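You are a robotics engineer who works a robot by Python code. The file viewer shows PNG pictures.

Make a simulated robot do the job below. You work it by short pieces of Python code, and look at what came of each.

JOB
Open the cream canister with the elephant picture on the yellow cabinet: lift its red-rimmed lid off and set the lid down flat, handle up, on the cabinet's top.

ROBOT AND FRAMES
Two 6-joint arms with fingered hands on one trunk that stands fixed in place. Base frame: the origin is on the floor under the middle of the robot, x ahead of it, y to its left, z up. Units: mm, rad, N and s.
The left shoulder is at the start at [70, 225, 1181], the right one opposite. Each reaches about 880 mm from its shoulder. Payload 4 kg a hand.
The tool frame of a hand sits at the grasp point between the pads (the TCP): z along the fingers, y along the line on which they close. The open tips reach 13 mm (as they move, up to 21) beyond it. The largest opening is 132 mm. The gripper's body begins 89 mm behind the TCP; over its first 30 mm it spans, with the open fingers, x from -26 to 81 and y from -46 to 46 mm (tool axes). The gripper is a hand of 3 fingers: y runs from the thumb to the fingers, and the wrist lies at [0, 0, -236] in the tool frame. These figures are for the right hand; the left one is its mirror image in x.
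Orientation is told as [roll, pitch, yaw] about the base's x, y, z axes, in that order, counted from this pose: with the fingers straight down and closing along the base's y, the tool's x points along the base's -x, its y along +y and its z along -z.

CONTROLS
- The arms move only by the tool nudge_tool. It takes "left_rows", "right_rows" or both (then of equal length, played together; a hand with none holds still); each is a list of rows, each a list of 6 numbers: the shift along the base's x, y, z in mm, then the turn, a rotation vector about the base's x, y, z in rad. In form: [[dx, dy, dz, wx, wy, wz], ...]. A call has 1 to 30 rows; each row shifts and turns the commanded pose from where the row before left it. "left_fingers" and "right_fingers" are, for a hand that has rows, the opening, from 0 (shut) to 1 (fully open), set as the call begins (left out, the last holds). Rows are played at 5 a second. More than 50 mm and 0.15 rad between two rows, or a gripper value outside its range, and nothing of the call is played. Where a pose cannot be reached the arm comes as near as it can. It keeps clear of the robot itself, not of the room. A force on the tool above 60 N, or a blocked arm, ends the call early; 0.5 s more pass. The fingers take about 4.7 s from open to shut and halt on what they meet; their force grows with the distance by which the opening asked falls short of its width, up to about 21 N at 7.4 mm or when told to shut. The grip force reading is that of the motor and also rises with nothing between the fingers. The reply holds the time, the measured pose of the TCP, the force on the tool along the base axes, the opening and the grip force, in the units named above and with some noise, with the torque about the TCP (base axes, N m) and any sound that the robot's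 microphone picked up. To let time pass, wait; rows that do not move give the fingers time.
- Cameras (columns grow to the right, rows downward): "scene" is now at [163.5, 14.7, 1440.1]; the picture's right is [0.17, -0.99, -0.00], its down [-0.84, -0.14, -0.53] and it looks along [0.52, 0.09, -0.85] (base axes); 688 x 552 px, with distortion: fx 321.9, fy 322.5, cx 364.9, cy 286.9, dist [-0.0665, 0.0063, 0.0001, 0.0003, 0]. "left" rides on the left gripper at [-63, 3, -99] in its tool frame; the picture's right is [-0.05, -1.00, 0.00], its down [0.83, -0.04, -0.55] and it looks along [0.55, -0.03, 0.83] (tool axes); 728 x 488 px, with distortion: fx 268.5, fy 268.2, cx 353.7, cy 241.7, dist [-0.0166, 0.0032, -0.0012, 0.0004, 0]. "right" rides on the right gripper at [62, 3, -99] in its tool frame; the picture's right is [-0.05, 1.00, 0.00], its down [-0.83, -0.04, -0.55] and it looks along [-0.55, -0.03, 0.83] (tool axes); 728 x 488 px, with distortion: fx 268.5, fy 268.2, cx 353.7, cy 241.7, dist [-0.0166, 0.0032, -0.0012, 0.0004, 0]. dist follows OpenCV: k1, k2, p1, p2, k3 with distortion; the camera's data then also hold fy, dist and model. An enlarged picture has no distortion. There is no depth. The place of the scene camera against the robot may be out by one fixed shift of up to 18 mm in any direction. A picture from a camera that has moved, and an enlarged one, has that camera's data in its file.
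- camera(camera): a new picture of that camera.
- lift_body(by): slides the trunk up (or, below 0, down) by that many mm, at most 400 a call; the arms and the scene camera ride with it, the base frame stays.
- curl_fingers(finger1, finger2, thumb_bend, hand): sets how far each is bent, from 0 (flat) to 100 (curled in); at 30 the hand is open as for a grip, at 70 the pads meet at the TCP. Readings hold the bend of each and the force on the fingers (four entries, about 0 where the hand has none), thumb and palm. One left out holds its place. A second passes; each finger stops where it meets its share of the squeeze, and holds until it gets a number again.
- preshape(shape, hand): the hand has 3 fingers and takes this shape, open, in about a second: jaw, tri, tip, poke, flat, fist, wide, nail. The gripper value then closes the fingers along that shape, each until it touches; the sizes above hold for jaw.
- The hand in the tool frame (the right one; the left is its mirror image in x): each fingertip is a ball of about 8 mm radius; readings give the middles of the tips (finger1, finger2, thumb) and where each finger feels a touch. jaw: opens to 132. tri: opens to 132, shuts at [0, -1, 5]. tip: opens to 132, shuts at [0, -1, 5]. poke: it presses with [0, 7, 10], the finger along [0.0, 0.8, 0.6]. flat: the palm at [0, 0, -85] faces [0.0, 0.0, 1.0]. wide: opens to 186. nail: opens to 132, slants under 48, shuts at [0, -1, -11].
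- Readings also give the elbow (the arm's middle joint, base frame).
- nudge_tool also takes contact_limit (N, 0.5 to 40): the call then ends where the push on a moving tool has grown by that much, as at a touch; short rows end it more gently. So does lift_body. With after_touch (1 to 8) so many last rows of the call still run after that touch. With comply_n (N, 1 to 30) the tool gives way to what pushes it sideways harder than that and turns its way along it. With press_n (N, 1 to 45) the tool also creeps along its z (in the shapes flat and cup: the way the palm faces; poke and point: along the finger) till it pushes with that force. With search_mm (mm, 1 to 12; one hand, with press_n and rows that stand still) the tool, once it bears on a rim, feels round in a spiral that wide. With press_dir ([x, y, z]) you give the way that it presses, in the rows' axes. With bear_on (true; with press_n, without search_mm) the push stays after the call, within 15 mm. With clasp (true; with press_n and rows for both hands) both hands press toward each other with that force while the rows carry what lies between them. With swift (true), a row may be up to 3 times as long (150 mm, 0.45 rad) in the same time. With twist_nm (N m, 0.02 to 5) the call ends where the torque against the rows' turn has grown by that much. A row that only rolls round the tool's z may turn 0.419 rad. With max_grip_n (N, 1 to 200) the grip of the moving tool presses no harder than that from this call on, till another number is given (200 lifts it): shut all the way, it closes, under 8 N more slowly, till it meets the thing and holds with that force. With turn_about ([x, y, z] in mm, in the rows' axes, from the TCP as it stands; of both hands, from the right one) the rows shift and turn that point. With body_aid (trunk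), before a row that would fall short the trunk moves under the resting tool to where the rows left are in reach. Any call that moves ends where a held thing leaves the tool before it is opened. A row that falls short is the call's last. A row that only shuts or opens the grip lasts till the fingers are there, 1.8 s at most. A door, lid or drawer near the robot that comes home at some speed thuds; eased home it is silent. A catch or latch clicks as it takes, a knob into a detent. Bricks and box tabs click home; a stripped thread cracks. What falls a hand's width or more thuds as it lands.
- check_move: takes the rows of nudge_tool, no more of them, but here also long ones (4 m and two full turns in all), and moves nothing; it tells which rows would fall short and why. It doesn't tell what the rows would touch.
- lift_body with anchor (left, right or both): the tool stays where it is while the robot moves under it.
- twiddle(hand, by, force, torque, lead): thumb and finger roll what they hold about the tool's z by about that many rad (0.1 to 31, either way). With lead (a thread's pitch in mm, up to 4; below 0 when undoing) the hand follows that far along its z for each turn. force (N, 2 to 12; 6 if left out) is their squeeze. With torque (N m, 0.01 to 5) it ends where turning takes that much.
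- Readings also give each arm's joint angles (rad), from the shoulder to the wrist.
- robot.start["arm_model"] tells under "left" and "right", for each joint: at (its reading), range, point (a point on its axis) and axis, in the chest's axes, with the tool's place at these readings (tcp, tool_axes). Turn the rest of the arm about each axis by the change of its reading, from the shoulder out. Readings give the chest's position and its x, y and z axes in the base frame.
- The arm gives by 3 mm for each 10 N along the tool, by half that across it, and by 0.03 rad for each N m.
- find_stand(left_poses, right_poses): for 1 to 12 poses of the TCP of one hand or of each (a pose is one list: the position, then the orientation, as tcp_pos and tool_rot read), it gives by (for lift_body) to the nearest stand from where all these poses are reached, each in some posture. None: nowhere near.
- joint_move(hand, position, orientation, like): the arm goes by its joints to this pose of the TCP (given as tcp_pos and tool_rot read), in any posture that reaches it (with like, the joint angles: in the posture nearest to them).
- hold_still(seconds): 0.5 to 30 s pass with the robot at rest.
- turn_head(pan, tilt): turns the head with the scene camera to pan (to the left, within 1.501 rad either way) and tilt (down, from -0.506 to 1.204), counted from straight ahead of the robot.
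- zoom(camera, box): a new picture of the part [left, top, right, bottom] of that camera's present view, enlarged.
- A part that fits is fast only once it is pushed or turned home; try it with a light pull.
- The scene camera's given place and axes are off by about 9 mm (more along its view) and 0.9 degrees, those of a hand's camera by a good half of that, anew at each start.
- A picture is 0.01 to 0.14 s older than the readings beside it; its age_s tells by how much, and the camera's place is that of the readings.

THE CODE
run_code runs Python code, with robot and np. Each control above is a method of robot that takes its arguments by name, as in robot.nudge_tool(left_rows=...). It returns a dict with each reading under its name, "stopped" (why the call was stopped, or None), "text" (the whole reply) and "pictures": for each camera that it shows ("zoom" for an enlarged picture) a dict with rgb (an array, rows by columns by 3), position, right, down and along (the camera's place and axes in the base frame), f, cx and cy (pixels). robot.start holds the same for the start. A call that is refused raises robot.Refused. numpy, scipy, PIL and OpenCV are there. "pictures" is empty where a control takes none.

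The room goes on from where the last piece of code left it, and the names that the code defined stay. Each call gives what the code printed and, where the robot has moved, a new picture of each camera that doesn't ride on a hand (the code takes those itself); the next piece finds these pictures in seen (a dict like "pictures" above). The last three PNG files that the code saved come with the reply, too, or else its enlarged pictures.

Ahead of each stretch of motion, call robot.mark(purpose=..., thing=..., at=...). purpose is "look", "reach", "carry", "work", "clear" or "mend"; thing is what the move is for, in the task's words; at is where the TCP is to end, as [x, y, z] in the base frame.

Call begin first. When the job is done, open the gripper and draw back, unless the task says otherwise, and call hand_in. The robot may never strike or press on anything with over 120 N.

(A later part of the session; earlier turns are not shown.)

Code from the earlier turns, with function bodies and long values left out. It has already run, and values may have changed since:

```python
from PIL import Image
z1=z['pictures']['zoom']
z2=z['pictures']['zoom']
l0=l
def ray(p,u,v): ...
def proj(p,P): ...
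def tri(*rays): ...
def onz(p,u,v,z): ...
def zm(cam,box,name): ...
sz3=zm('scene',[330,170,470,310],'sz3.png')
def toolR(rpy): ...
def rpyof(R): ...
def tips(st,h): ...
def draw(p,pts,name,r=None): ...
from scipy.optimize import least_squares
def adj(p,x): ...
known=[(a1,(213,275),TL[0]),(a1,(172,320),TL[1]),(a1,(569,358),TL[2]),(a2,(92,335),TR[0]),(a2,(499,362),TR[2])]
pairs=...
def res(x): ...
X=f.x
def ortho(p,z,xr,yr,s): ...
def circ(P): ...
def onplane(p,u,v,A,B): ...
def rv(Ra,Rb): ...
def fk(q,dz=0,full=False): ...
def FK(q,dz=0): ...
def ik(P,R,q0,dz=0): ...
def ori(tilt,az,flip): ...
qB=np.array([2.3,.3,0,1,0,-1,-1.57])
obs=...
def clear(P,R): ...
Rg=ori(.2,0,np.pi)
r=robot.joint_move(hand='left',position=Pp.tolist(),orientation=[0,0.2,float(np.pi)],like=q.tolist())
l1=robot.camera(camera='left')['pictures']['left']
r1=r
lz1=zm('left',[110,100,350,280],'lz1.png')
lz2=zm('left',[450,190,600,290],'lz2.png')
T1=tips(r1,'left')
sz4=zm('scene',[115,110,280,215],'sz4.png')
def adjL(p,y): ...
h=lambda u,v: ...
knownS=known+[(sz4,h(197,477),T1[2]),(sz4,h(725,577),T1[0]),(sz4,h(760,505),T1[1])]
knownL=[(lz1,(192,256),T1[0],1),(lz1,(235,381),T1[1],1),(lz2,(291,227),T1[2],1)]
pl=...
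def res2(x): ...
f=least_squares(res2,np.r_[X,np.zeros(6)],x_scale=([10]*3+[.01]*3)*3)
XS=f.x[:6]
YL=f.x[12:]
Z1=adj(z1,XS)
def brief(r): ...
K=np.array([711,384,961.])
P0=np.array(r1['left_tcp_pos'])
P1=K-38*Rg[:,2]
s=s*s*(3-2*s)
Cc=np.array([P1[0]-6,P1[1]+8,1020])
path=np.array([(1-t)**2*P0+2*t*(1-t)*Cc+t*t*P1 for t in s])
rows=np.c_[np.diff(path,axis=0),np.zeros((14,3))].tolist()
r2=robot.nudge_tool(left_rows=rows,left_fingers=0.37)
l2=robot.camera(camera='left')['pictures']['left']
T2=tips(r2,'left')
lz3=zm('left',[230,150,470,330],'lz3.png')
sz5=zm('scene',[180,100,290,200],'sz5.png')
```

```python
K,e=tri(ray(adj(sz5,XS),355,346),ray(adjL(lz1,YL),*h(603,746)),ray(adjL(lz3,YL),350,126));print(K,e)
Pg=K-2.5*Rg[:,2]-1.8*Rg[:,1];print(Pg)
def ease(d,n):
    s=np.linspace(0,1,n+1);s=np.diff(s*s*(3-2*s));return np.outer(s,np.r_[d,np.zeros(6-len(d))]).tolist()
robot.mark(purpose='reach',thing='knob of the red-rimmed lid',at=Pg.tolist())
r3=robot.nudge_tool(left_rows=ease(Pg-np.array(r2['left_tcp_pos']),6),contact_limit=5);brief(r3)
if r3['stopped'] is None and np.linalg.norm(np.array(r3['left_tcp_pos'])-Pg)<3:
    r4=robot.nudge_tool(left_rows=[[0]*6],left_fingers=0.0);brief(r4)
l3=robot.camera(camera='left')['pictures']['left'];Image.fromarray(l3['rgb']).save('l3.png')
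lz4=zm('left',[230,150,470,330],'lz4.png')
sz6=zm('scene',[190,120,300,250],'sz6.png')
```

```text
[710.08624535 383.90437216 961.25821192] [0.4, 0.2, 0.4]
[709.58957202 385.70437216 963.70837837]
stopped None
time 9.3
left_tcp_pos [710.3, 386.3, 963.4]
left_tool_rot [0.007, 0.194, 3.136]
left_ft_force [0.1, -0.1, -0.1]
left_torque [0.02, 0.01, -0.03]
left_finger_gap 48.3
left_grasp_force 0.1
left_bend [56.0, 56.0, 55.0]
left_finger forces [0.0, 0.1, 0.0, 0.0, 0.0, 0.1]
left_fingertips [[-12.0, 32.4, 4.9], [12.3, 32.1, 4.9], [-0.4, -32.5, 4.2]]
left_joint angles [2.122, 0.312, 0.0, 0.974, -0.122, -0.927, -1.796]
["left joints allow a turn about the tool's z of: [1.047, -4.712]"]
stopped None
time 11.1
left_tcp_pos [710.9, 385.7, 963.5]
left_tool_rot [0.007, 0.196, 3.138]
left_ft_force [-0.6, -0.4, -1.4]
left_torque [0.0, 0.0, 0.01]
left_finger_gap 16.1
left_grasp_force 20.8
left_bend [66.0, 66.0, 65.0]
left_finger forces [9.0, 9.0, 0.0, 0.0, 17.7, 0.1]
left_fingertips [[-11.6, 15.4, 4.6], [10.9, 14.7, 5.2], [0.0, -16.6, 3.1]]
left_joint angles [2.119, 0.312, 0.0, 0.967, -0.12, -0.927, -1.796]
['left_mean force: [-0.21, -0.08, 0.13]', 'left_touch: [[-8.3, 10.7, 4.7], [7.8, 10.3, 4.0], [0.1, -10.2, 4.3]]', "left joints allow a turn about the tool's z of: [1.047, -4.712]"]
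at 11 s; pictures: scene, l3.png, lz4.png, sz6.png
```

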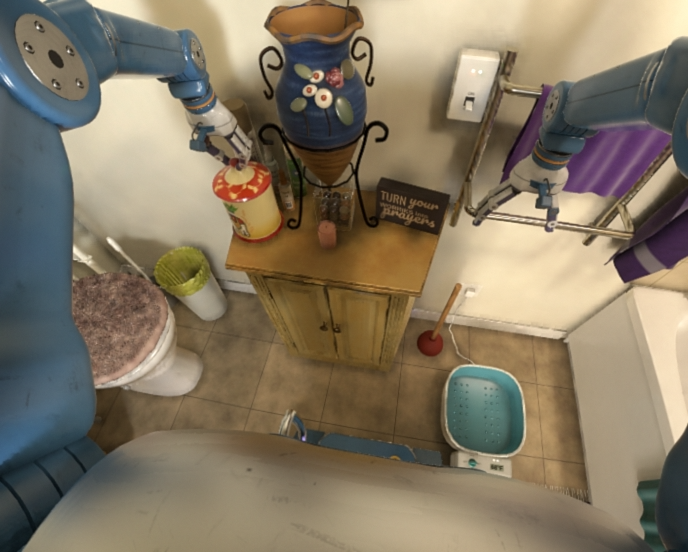

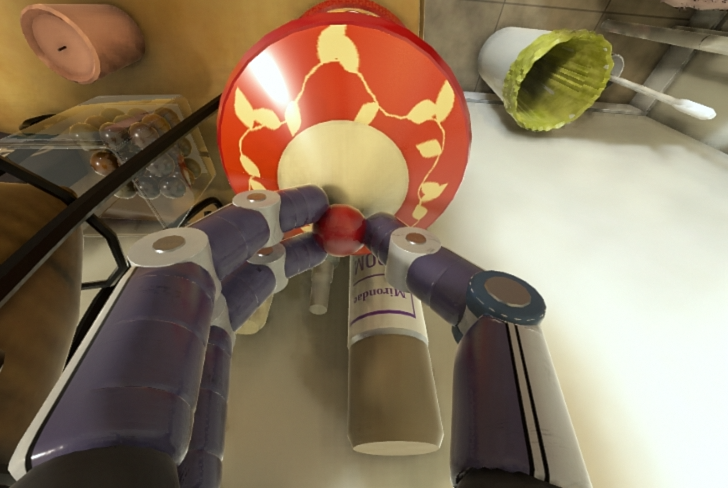

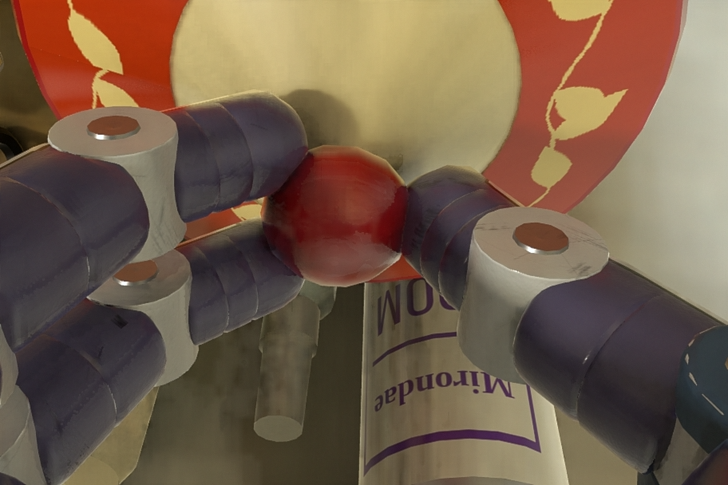

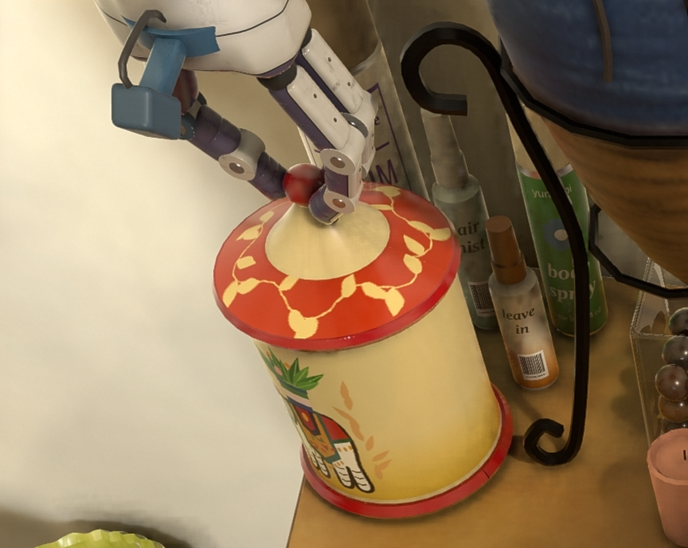

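```python
robot.mark(purpose='carry',thing='red-rimmed lid',at=(Pg+[0,0,42]).tolist())
r5=robot.nudge_tool(left_rows=ease([0,0,42],8));brief(r5)
l4=robot.camera(camera='left')['pictures']['left'];Image.fromarray(l4['rgb']).save('l4.png')
sz7=zm('scene',[190,120,300,250],'sz7.png')
Image.open('sz7.png').resize((1376,1096),Image.LANCZOS).save('sz7.png')
```

```text
stopped None
time 13.2
left_tcp_pos [710.1, 386.3, 1006.2]
left_tool_rot [0.007, 0.196, 3.138]
left_ft_force [0.5, 0.1, -0.9]
left_torque [-0.04, 0.03, -0.02]
left_finger_gap 16.1
left_grasp_force 21.0
left_bend [66.0, 66.0, 65.0]
left_finger forces [9.3, 9.2, 0.0, 0.1, 18.0, 0.0]
left_fingertips [[-11.6, 15.4, 4.6], [10.9, 14.7, 5.2], [0.0, -16.6, 3.1]]
left_joint angles [2.187, 0.311, 0.0, 0.955, -0.136, -1.004, -1.785]
['left_touch: [[-7.8, 10.6, 6.0], [8.6, 10.7, 4.1], [-0.1, -10.4, 4.3]]', "left joints allow a turn about the tool's z of: [1.222, -4.712]"]
at 13 s; pictures: scene, l4.png, sz7.png
```

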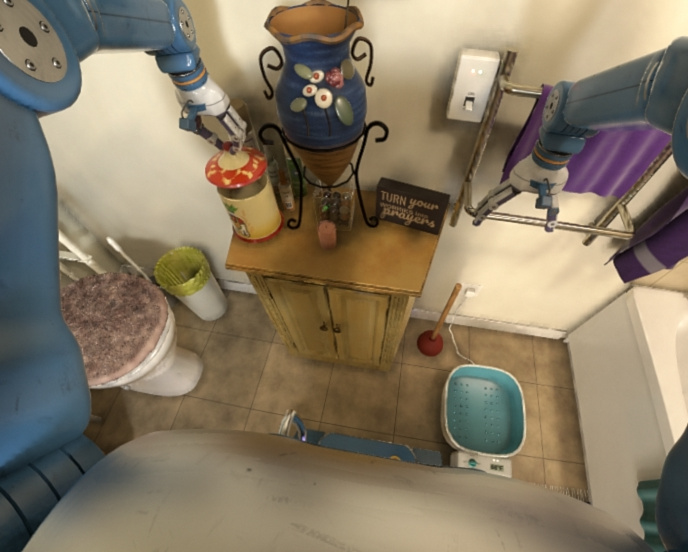

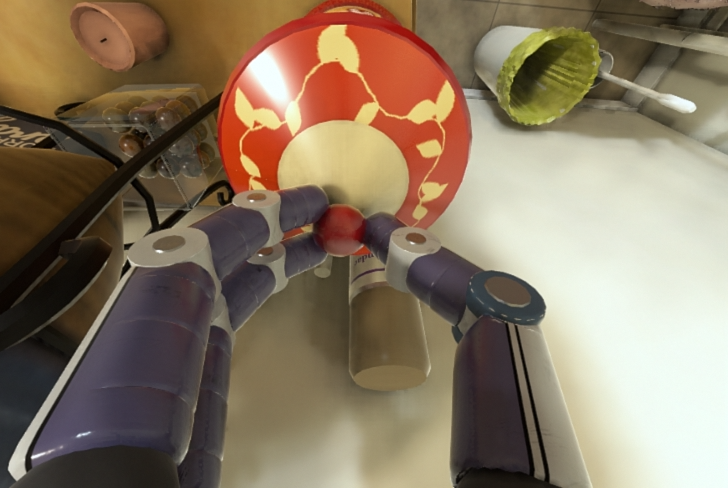

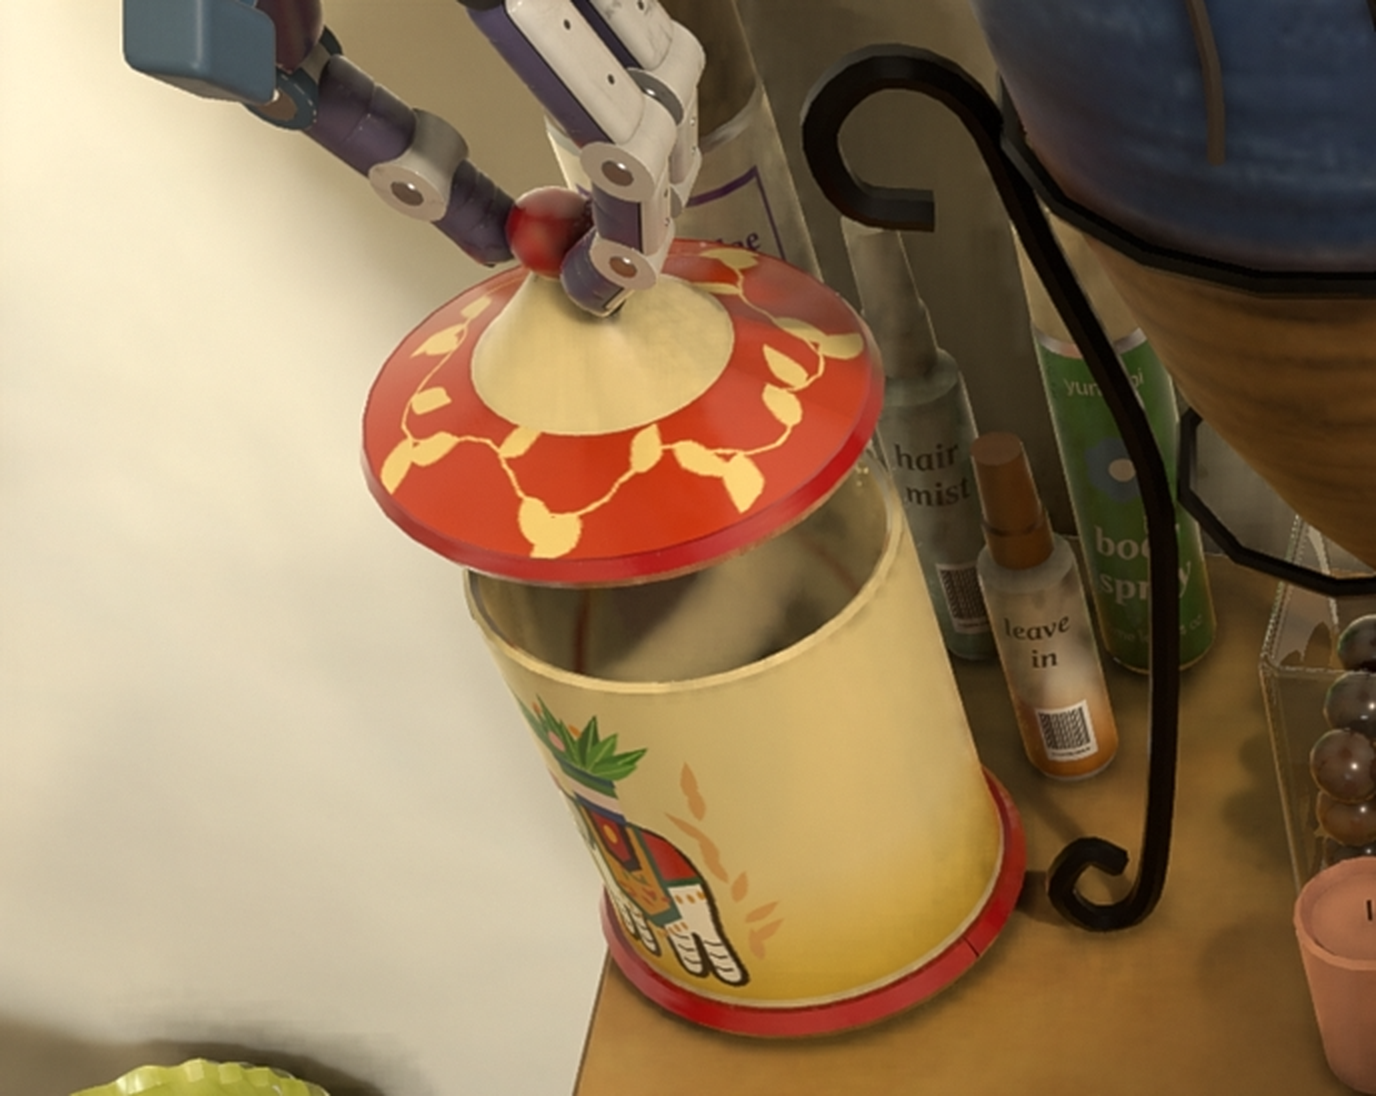

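```python
ZT=762;Z2=adj(z2,XS);S3=adj(sz3,XS)
print([onz(S3,*uv,ZT).round() for uv in [(416,477),(0,420),(490,258),(250,192),(235,229),(62,313)]])
PL=np.array([657,22,848.]);AZ=-0.6
Pa=np.array(r5['left_tcp_pos'])
from math import comb
cp=np.array([Pa,[600,405,1008],[520,350,1005],[560,170,975],[650,30,930],PL])
N=30
tt=np.linspace(0,1,600);B=sum(comb(5,i)*np.outer(tt**i*(1-tt)**(5-i),cp[i]) for i in range(6))
L=np.r_[0,np.cumsum(np.linalg.norm(np.diff(B,axis=0),axis=1))]
s=np.linspace(0,1,N+1);s=s*s*(3-2*s)
path=np.array([np.interp(s*L[-1],L,B[:,k]) for k in range(3)]).T
rows=np.c_[np.diff(path,axis=0),np.zeros((N,2)),np.diff(s)*AZ].tolist()
hp=np.array([[0,20,5],[0,-20,5],[0,45,-40],[0,-45,-40],[70,0,-110],[-70,0,-100],[0,40,-100],[0,-40,-100],[35,0,-180],[40,0,-236]],float)
obs['scrollR']=([748,60,1045],22)
for P,a in list(zip(path,s*AZ))[::2]:
    d=clear(P,ori(.2,a,np.pi))
    print(P.round(),[round(d[k]) for k in('scroll','vhandle','vbody','vtop','scrollR')],'can',round(np.linalg.norm(P[:2]-[711,385])-138),round(P[2]-66-908),'candle',round(np.linalg.norm(P[:2]-[675,180])-94),round(P[2]-66-826))
print(robot.check_move(left_rows=rows)['text'])
print(robot.check_move(left_rows=[np.sum(rows[:15],0).tolist(),np.sum(rows[15:],0).tolist(),[0,0,-40,0,0,0]])['text'])
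```

```text
[array([568., -65., 762.]), array([565., 196., 762.]), array([ 752., -102.,  762.]), array([784.,  69., 762.]), array([748.,  75., 762.]), array([655., 177., 762.])]
[ 710.  386. 1006.] [10, 65, 69, 107, 249] can -136 32 candle 115 114
[ 703.  387. 1006.] [12, 66, 73, 110, 251] can -130 32 candle 115 114
[ 685.  389. 1006.] [19, 70, 86, 115, 257] can -111 32 candle 115 114
[ 656.  387. 1006.] [37, 78, 104, 122, 265] can -83 32 candle 114 114
[ 621.  375. 1005.] [63, 90, 113, 127, 269] can -47 31 candle 108 113
[ 591.  344. 1000.] [72, 98, 107, 124, 260] can -11 26 candle 90 108
[576. 298. 992.] [68, 105, 89, 112, 234] can 22 18 candle 60 100
[575. 248. 981.] [79, 118, 70, 101, 189] can 55 7 candle 27 89
[583. 198. 967.] [92, 140, 56, 98, 142] can 89 -7 candle 0 75
[596. 151. 952.] [110, 170, 55, 103, 98] can 123 -22 candle -10 60
[612. 108. 935.] [132, 193, 65, 102, 63] can 156 -39 candle 2 43
[628.  73. 915.] [158, 212, 82, 108, 44] can 185 -59 candle 23 23
[642.  45. 894.] [183, 228, 90, 120, 46] can 208 -80 candle 44 2
[652.  29. 872.] [202, 241, 102, 131, 59] can 223 -102 candle 59 -20
[656.  23. 855.] [213, 247, 109, 140, 64] can 228 -119 candle 64 -37
[657.  22. 848.] [216, 249, 109, 144, 64] can 229 -126 candle 65 -44
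left hand would fall short: row 21, 22, 23, 24, 25, 26 (row 21: the arm would meet the robot's body; short by 14.0 mm and 0.017 rad; the last pose is in reach with the trunk moved by 50.0 mm; with body_aid the robot looks for a place from which the rows are in reach)
left fingertips at the last pose, as now bent (base frame): [[640.0, 15.0, 840.0], [659.0, 2.0, 845.0], [667.0, 34.0, 844.0]]
left hand would fall short: row 2 (row 2: the arm would meet the robot's body; short by 38.0 mm and 0.052 rad; another posture of the arm reaches the last pose; with body_aid the robot looks for a place from which the rows are in reach)
left fingertips at the last pose, as now bent (base frame): [[640.0, 15.0, 800.0], [659.0, 2.0, 805.0], [667.0, 34.0, 804.0]]
at 13 s; pictures: scene
```

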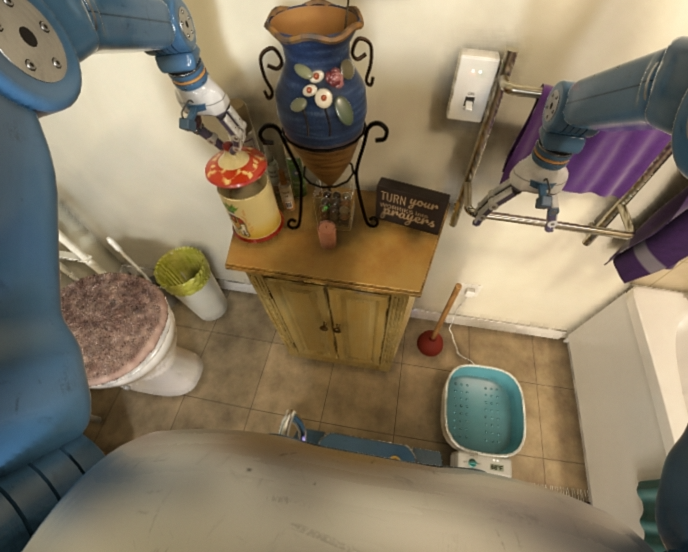

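```python
def plan(cp,AZ,N=30):
    cp=np.array(cp,float);n=len(cp)-1
    B=sum(comb(n,i)*np.outer(tt**i*(1-tt)**(n-i),cp[i]) for i in range(n+1))
    L=np.r_[0,np.cumsum(np.linalg.norm(np.diff(B,axis=0),axis=1))]
    s=np.linspace(0,1,N+1);s=s*s*(3-2*s)
    path=np.array([np.interp(s*L[-1],L,B[:,k]) for k in range(3)]).T
    return path,s*AZ,np.c_[np.diff(path,axis=0),np.zeros((N,2)),np.diff(s)*AZ].tolist()
for PL in ([654,30,848],[653,42,848]):
  for AZ in (-.7,-.9,-1.05):
    path,az,rows=plan([Pa,[600,405,1008],[520,350,1010],[560,190,935],[645,60,895],PL],AZ,28)
    print(PL,AZ,robot.check_move(left_rows=rows+[[0,0,-38,0,0,0],[-10,10,70,0,0,0]])['text'].split('\n')[0], ik(np.array(PL),ori(.2,AZ,np.pi),qB)[0].round(2))
```

```text
[654, 30, 848] -0.7 left hand would fall short: row 30 (row 30: the arm would meet the robot's body; short by 27.0 mm and 0.0 rad; the last pose is in reach with the trunk moved by 50.0 mm; with body_aid the robot looks for a place from which the rows are in reach) [ 2.04 -0.37  0.    1.22  0.39 -0.62 -2.23]
[654, 30, 848] -0.9 every row is in reach [ 2.03 -0.35  0.    1.19  0.41 -0.66 -2.46]
[654, 30, 848] -1.05 every row is in reach [ 2.01 -0.33  0.    1.16  0.42 -0.7  -2.62]
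[653, 42, 848] -0.7 every row is in reach [ 2.05 -0.34  0.    1.25  0.4  -0.61 -2.26]
[653, 42, 848] -0.9 every row is in reach [ 2.04 -0.32  0.    1.22  0.42 -0.65 -2.48]
[653, 42, 848] -1.05 every row is in reach [ 2.02 -0.31  0.    1.19  0.42 -0.69 -2.64]
at 13 s; pictures: scene
```

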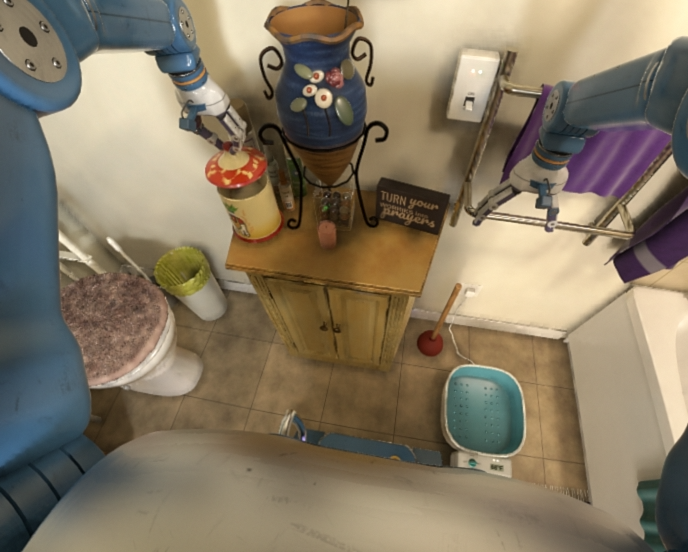

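```python
PL=np.array([654,32,848.]);AZ=-.9
path,az,rows=plan([Pa,[600,405,1008],[520,350,1010],[560,190,935],[645,60,895],PL],AZ,28)
ok=True
for i,(P,a) in enumerate(zip(path,az)):
    d=clear(P,ori(.2,a,np.pi))
    can=max(np.linalg.norm(P[:2]-[711,385])-138,P[2]-66-908);cand=max(np.linalg.norm(P[:2]-[675,180])-94,P[2]-66-826)
    m=min(d[k] for k in('vhandle','vbody','vtop','scrollR'))
    ok&=can>18 and cand>30 and m>35 and d['scroll']>8
    if i%2==0: print(P.round(),round(d['scroll']),round(m),round(can),round(cand))
ck=robot.check_move(left_rows=rows)['text'];print(ok,ck)
if ok and ck.startswith('every row'):
    robot.mark(purpose='carry',thing='red-rimmed lid',at=PL.tolist())
    r6=robot.nudge_tool(left_rows=rows);brief(r6)
    l5=robot.camera(camera='left')['pictures']['left'];Image.fromarray(l5['rgb']).save('l5.png')
    sz8=zm('scene',[300,170,470,310],'sz8.png')
```

```text
[ 710.  386. 1006.] 10 65 32 115
[ 703.  387. 1006.] 12 66 32 115
[ 682.  389. 1007.] 21 70 33 115
[ 651.  387. 1006.] 42 79 32 114
[ 614.  372. 1003.] 71 91 29 111
[585. 337. 992.] 66 102 18 100
[574. 290. 976.] 64 84 28 84
[576. 240. 958.] 80 67 60 66
[587. 192. 938.] 88 59 92 46
[602. 147. 919.] 105 65 124 27
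[618. 107. 901.] 132 63 155 9
[634.  74. 883.] 161 57 182 20
[646.  50. 867.] 186 65 203 39
[652.  36. 854.] 203 63 216 52
[654.  32. 848.] 209 64 220 55
False every row is in reach
left fingertips at the last pose, as now bent (base frame): [[635.0, 30.0, 840.0], [650.0, 12.0, 845.0], [667.0, 41.0, 844.0]]
at 13 s; pictures: scene
```

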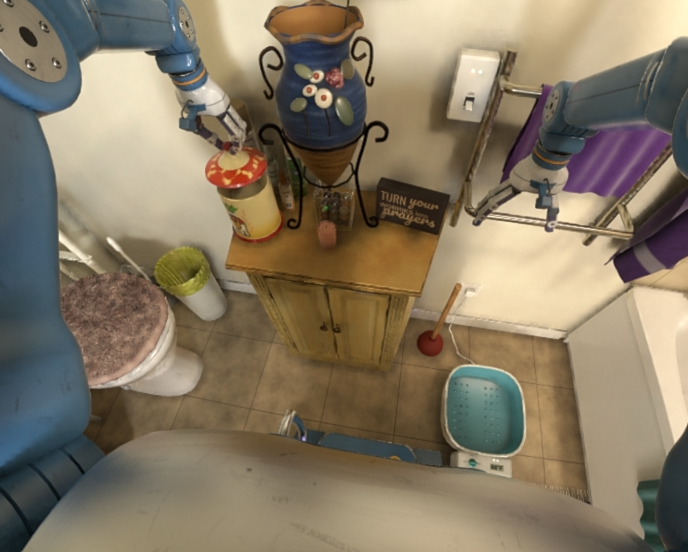

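```python
for c3,c4 in [([550,180,960],[640,45,920]),([540,180,950],[630,45,912])]:
    path,az,rows=plan([Pa,[600,405,1008],[515,350,1012],c3,c4,PL],AZ,28)
    cans=[];cands=[];ms=[]
    for P,a in zip(path,az):
        d=clear(P,ori(.2,a,np.pi))
        cans.append(np.hypot(max(0,np.linalg.norm(P[:2]-[711,385])-138),max(0,P[2]-66-908)));cands.append(np.hypot(max(0,np.linalg.norm(P[:2]-[675,180])-94),max(0,P[2]-66-826)))
        ms.append(min(d[k] for k in('vhandle','vbody','vtop','scrollR')))
    ck=robot.check_move(left_rows=rows)['text'];print(min(cans),min(cands),min(ms),ck)
    if min(cans)>18 and min(cands)>26 and min(ms)>35 and ck.startswith('every row'):
        robot.mark(purpose='carry',thing='red-rimmed lid',at=PL.tolist())
        r6=robot.nudge_tool(left_rows=rows);brief(r6)
        l5=robot.camera(camera='left')['pictures']['left'];Image.fromarray(l5['rgb']).save('l5.png')
        sz8=zm('scene',[300,170,470,310],'sz8.png')
        break
```

```text
23.652333668448097 23.681707207421848 56.99011386970106 every row is in reach
left fingertips at the last pose, as now bent (base frame): [[636.0, 31.0, 840.0], [650.0, 12.0, 845.0], [667.0, 41.0, 844.0]]
22.108252252436166 22.311519653584387 63.03250655345721 every row is in reach
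left fingertips at the last pose, as now bent (base frame): [[636.0, 31.0, 840.0], [650.0, 12.0, 845.0], [667.0, 41.0, 844.0]]
at 13 s; pictures: scene
```

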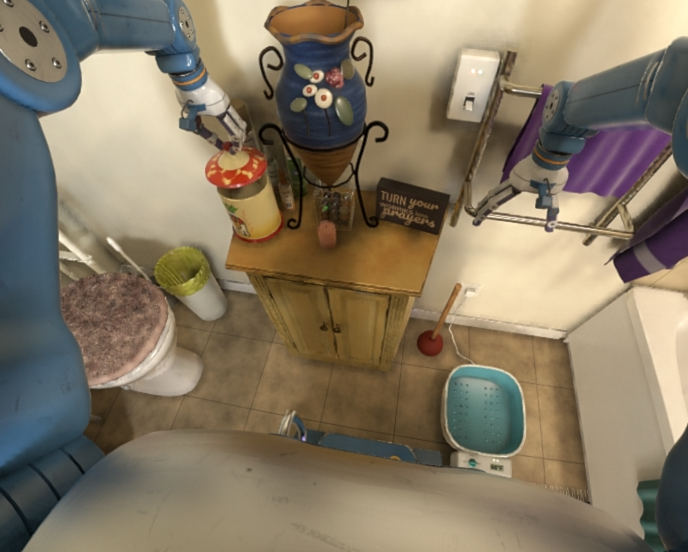

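```python
path,az,rows=plan([Pa,[600,405,1008],[515,350,1012],[550,180,960],[640,45,920],PL],AZ,28)
robot.mark(purpose='carry',thing='red-rimmed lid',at=PL.tolist())
r6=robot.nudge_tool(left_rows=rows);brief(r6)
l5=robot.camera(camera='left')['pictures']['left'];Image.fromarray(l5['rgb']).save('l5.png')
sz8=zm('scene',[300,170,470,310],'sz8.png')
rz3=zm('right',[480,0,728,220],'rz3.png')
```

```text
stopped None
time 19.1
left_tcp_pos [653.6, 31.5, 847.3]
left_tool_rot [-0.002, 0.198, 2.244]
left_ft_force [-0.6, 0.1, -2.0]
left_torque [0.01, 0.0, 0.0]
left_finger_gap 16.1
left_grasp_force 21.1
left_bend [66.0, 66.0, 65.0]
left_finger forces [9.4, 9.3, 0.0, 0.0, 18.0, 0.0]
left_fingertips [[-11.6, 15.4, 4.6], [10.9, 14.7, 5.2], [0.0, -16.6, 3.1]]
left_joint angles [2.023, -0.342, 0.0, 1.192, 0.412, -0.66, -2.456]
['left_touch: [[-7.9, 10.8, 5.3], [7.5, 10.5, 3.7], [-0.2, -10.2, 2.8]]', "left joints allow a turn about the tool's z of: [0.524, -5.411]"]
at 19 s; pictures: scene, l5.png, sz8.png, rz3.png
```

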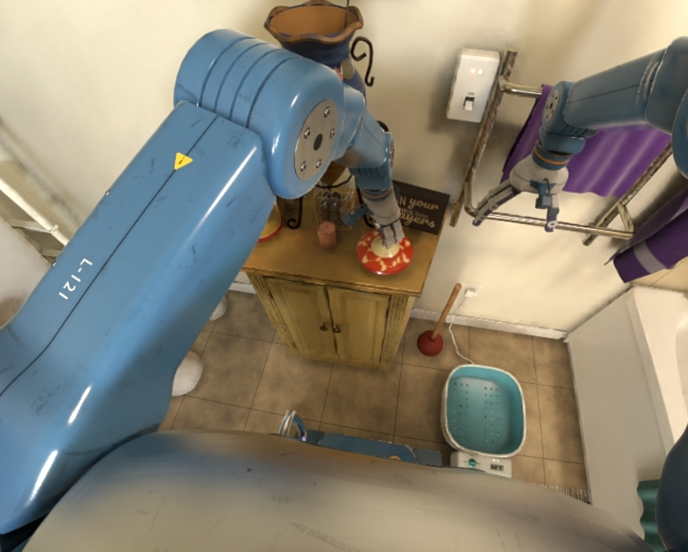

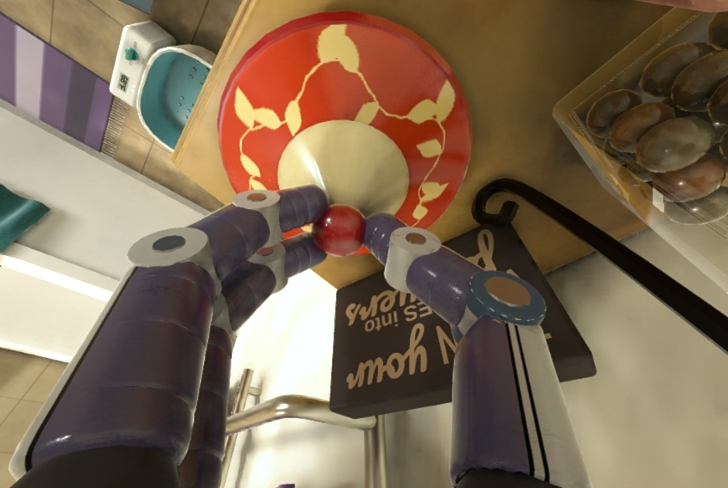

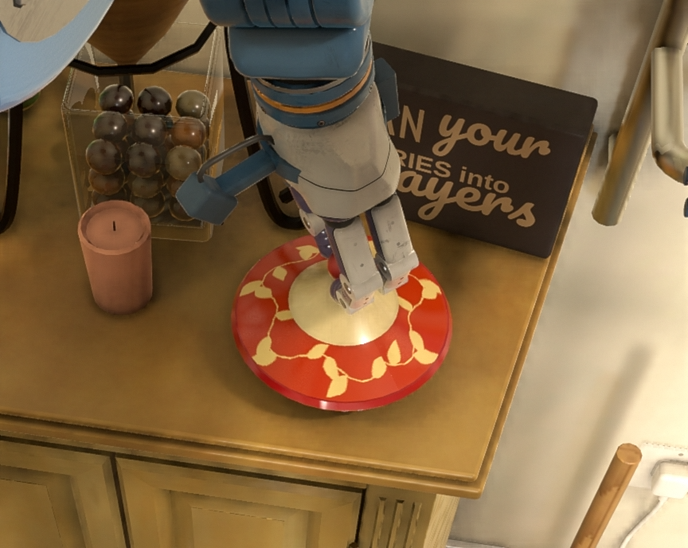

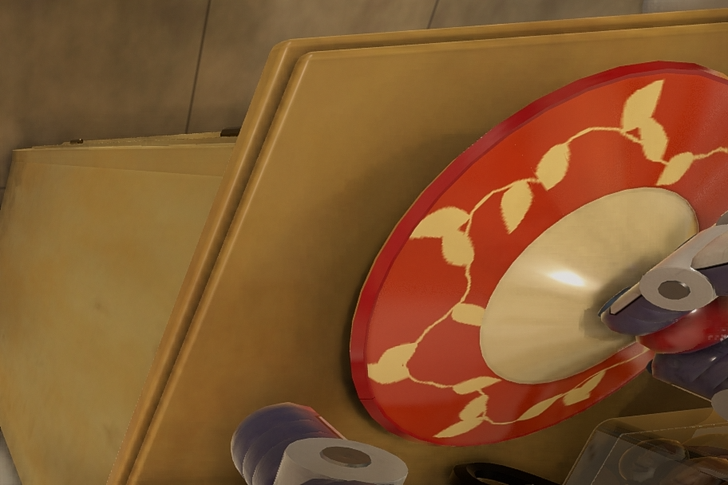

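```python
robot.mark(purpose='carry',thing='red-rimmed lid',at=[654,32,818])
rows=[[0,0,-d,0,0,0] for d in [4,5,4,3]+[2]*13]
r7=robot.nudge_tool(left_rows=rows,contact_limit=3);brief(r7)
l6=robot.camera(camera='left')['pictures']['left'];Image.fromarray(l6['rgb']).save('l6.png')
sz8=zm('scene',[330,200,440,300],'sz8.png')
rz3=zm('right',[480,0,728,220],'rz3.png')
```

```text
stopped stopped in row 10 (left hand): the force on the tool changed by as much as was asked; the commanded pose now lies on the row's line, as far along as the tool got
time 21.6
left_tcp_pos [653.7, 31.2, 822.7]
left_tool_rot [-0.001, 0.198, 2.245]
left_ft_force [-0.1, 0.3, -0.8]
left_torque [-0.03, 0.04, 0.0]
left_finger_gap 16.2
left_grasp_force 21.0
left_bend [66.0, 66.0, 65.0]
left_finger forces [9.7, 9.6, 0.0, 0.1, 19.2, 0.0]
left_fingertips [[-11.6, 15.4, 4.6], [10.9, 14.7, 5.2], [0.0, -16.6, 3.1]]
left_joint angles [1.963, -0.337, 0.0, 1.161, 0.393, -0.63, -2.447]
['left_touch: [[-7.8, 11.3, 3.1], [7.7, 11.8, 4.1], [-0.5, -9.6, 2.7]]', "left joints allow a turn about the tool's z of: [0.524, -5.411]", "stopped in row 10 (left hand): the force on the tool changed by as much as was asked; the commanded pose now lies on the row's line, as far along as the tool got"]
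at 22 s; pictures: scene, l6.png, sz8.png, rz3.png
```

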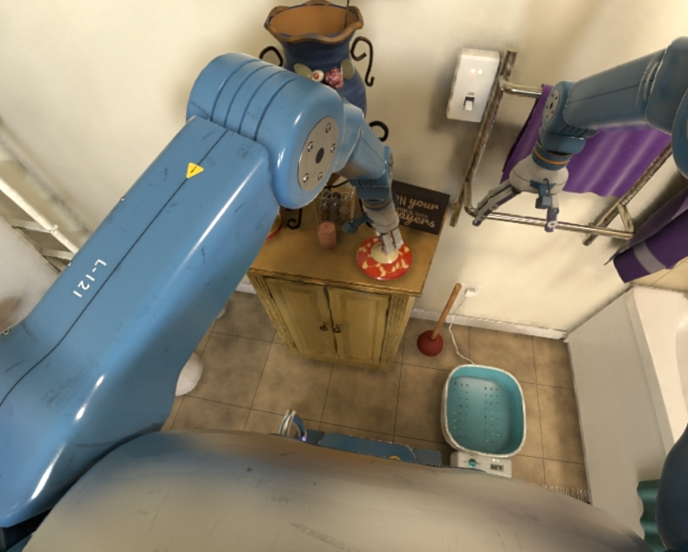

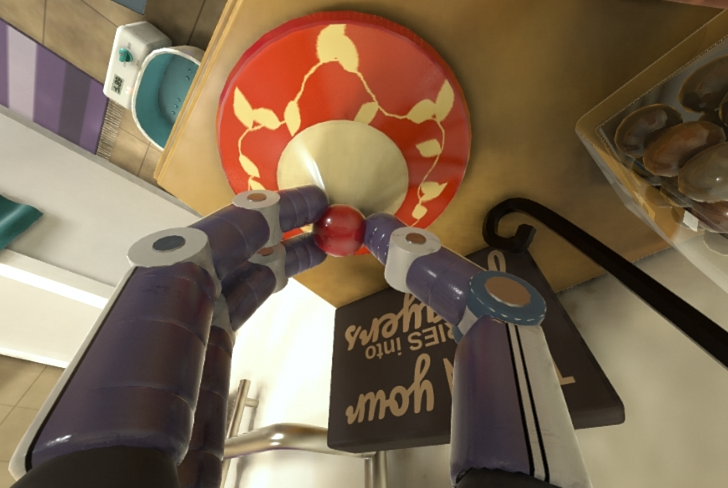

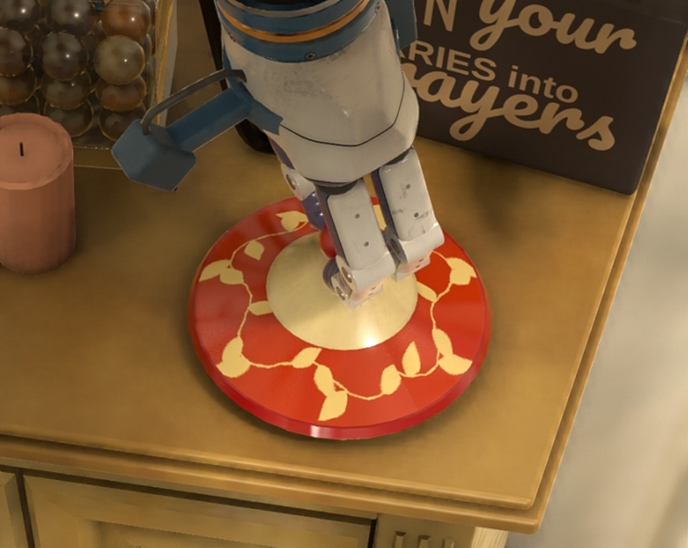

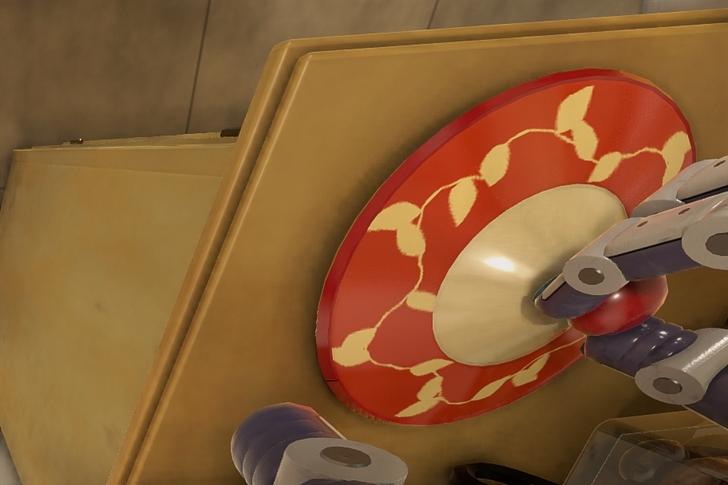

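```python
Pb=np.array(r7['left_tcp_pos']);PE=np.array([560,150,930.])
path,_,rows=plan([Pb,Pb+[-6,8,60],[630,75,915],PE],0,12)
ck=robot.check_move(left_rows=rows)['text'];print(ck,path.round())
if ck.startswith('every row'):
    robot.mark(purpose='clear',thing='red-rimmed lid',at=PE.tolist())
    r8=robot.nudge_tool(left_rows=[[0]*6],left_fingers=0.36);brief(r8)
    if r8['left_finger_gap']>38:
        r9=robot.nudge_tool(left_rows=rows);brief(r9)
    l7=robot.camera(camera='left')['pictures']['left'];Image.fromarray(l7['rgb']).save('l7.png')
    sz9=zm('scene',[200,110,470,320],'sz9.png')
    rz4=zm('right',[480,0,728,220],'rz4.png')
```

```text
every row is in reach
left fingertips at the last pose, as now bent (base frame): [[542.0, 150.0, 924.0], [557.0, 131.0, 928.0], [573.0, 160.0, 928.0]] [[654.  31. 823.]
 [653.  32. 827.]
 [652.  34. 837.]
 [649.  38. 853.]
 [644.  47. 871.]
 [635.  60. 888.]
 [622.  77. 902.]
 [608.  95. 912.]
 [594. 112. 920.]
 [581. 127. 925.]
 [570. 139. 928.]
 [563. 147. 929.]
 [560. 150. 930.]]
stopped None
time 22.8
left_tcp_pos [653.4, 31.0, 823.0]
left_tool_rot [-0.002, 0.198, 2.245]
left_ft_force [0.8, 0.1, -0.1]
left_torque [-0.04, 0.01, -0.01]
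left_finger_gap 47.5
left_grasp_force 0.0
left_bend [56.0, 56.0, 55.0]
left_finger forces [0.0, 0.0, 0.1, 0.0, 0.1, 0.0]
left_fingertips [[-11.7, 31.7, 4.4], [12.2, 32.0, 4.6], [-0.1, -32.4, 3.5]]
left_joint angles [1.965, -0.337, 0.0, 1.162, 0.393, -0.63, -2.447]
['left_mean force: [0.04, -0.04, -0.25]', "left joints allow a turn about the tool's z of: [0.524, -5.411]"]
stopped None
time 25.7
left_tcp_pos [560.5, 150.2, 930.6]
left_tool_rot [-0.001, 0.196, 2.242]
left_ft_force [1.4, -0.5, 0.1]
left_torque [-0.03, 0.0, 0.02]
left_finger_gap 47.5
left_grasp_force 0.2
left_bend [56.0, 56.0, 55.0]
left_finger forces [0.1, 0.1, 0.1, 0.1, 0.0, 0.1]
left_fingertips [[-11.7, 31.7, 4.4], [12.2, 32.0, 4.6], [-0.1, -32.4, 3.5]]
left_joint angles [2.456, -0.141, 0.0, 1.815, 0.504, -0.532, -2.798]
["left joints allow a turn about the tool's z of: [0.175, -5.76]"]
at 26 s; pictures: scene, l7.png, sz9.png, rz4.png
```

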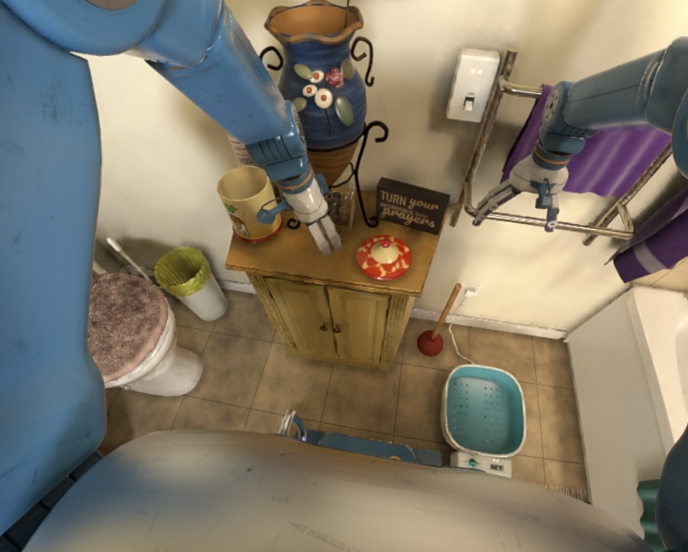

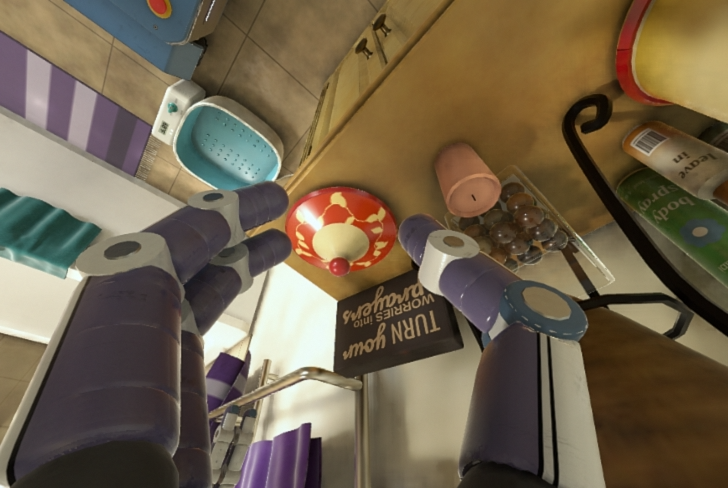

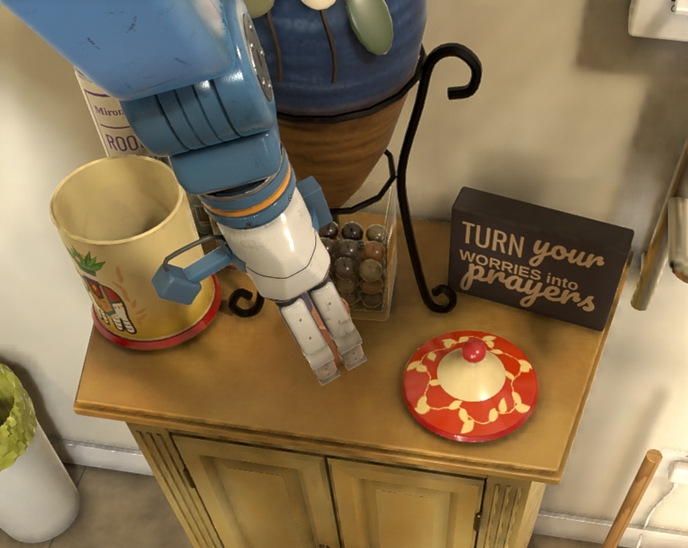

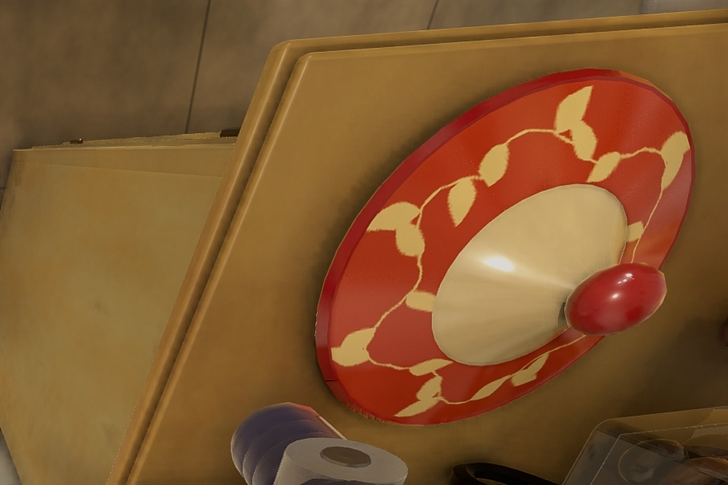

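Request:
hand_in()

```text
Handed in.
```

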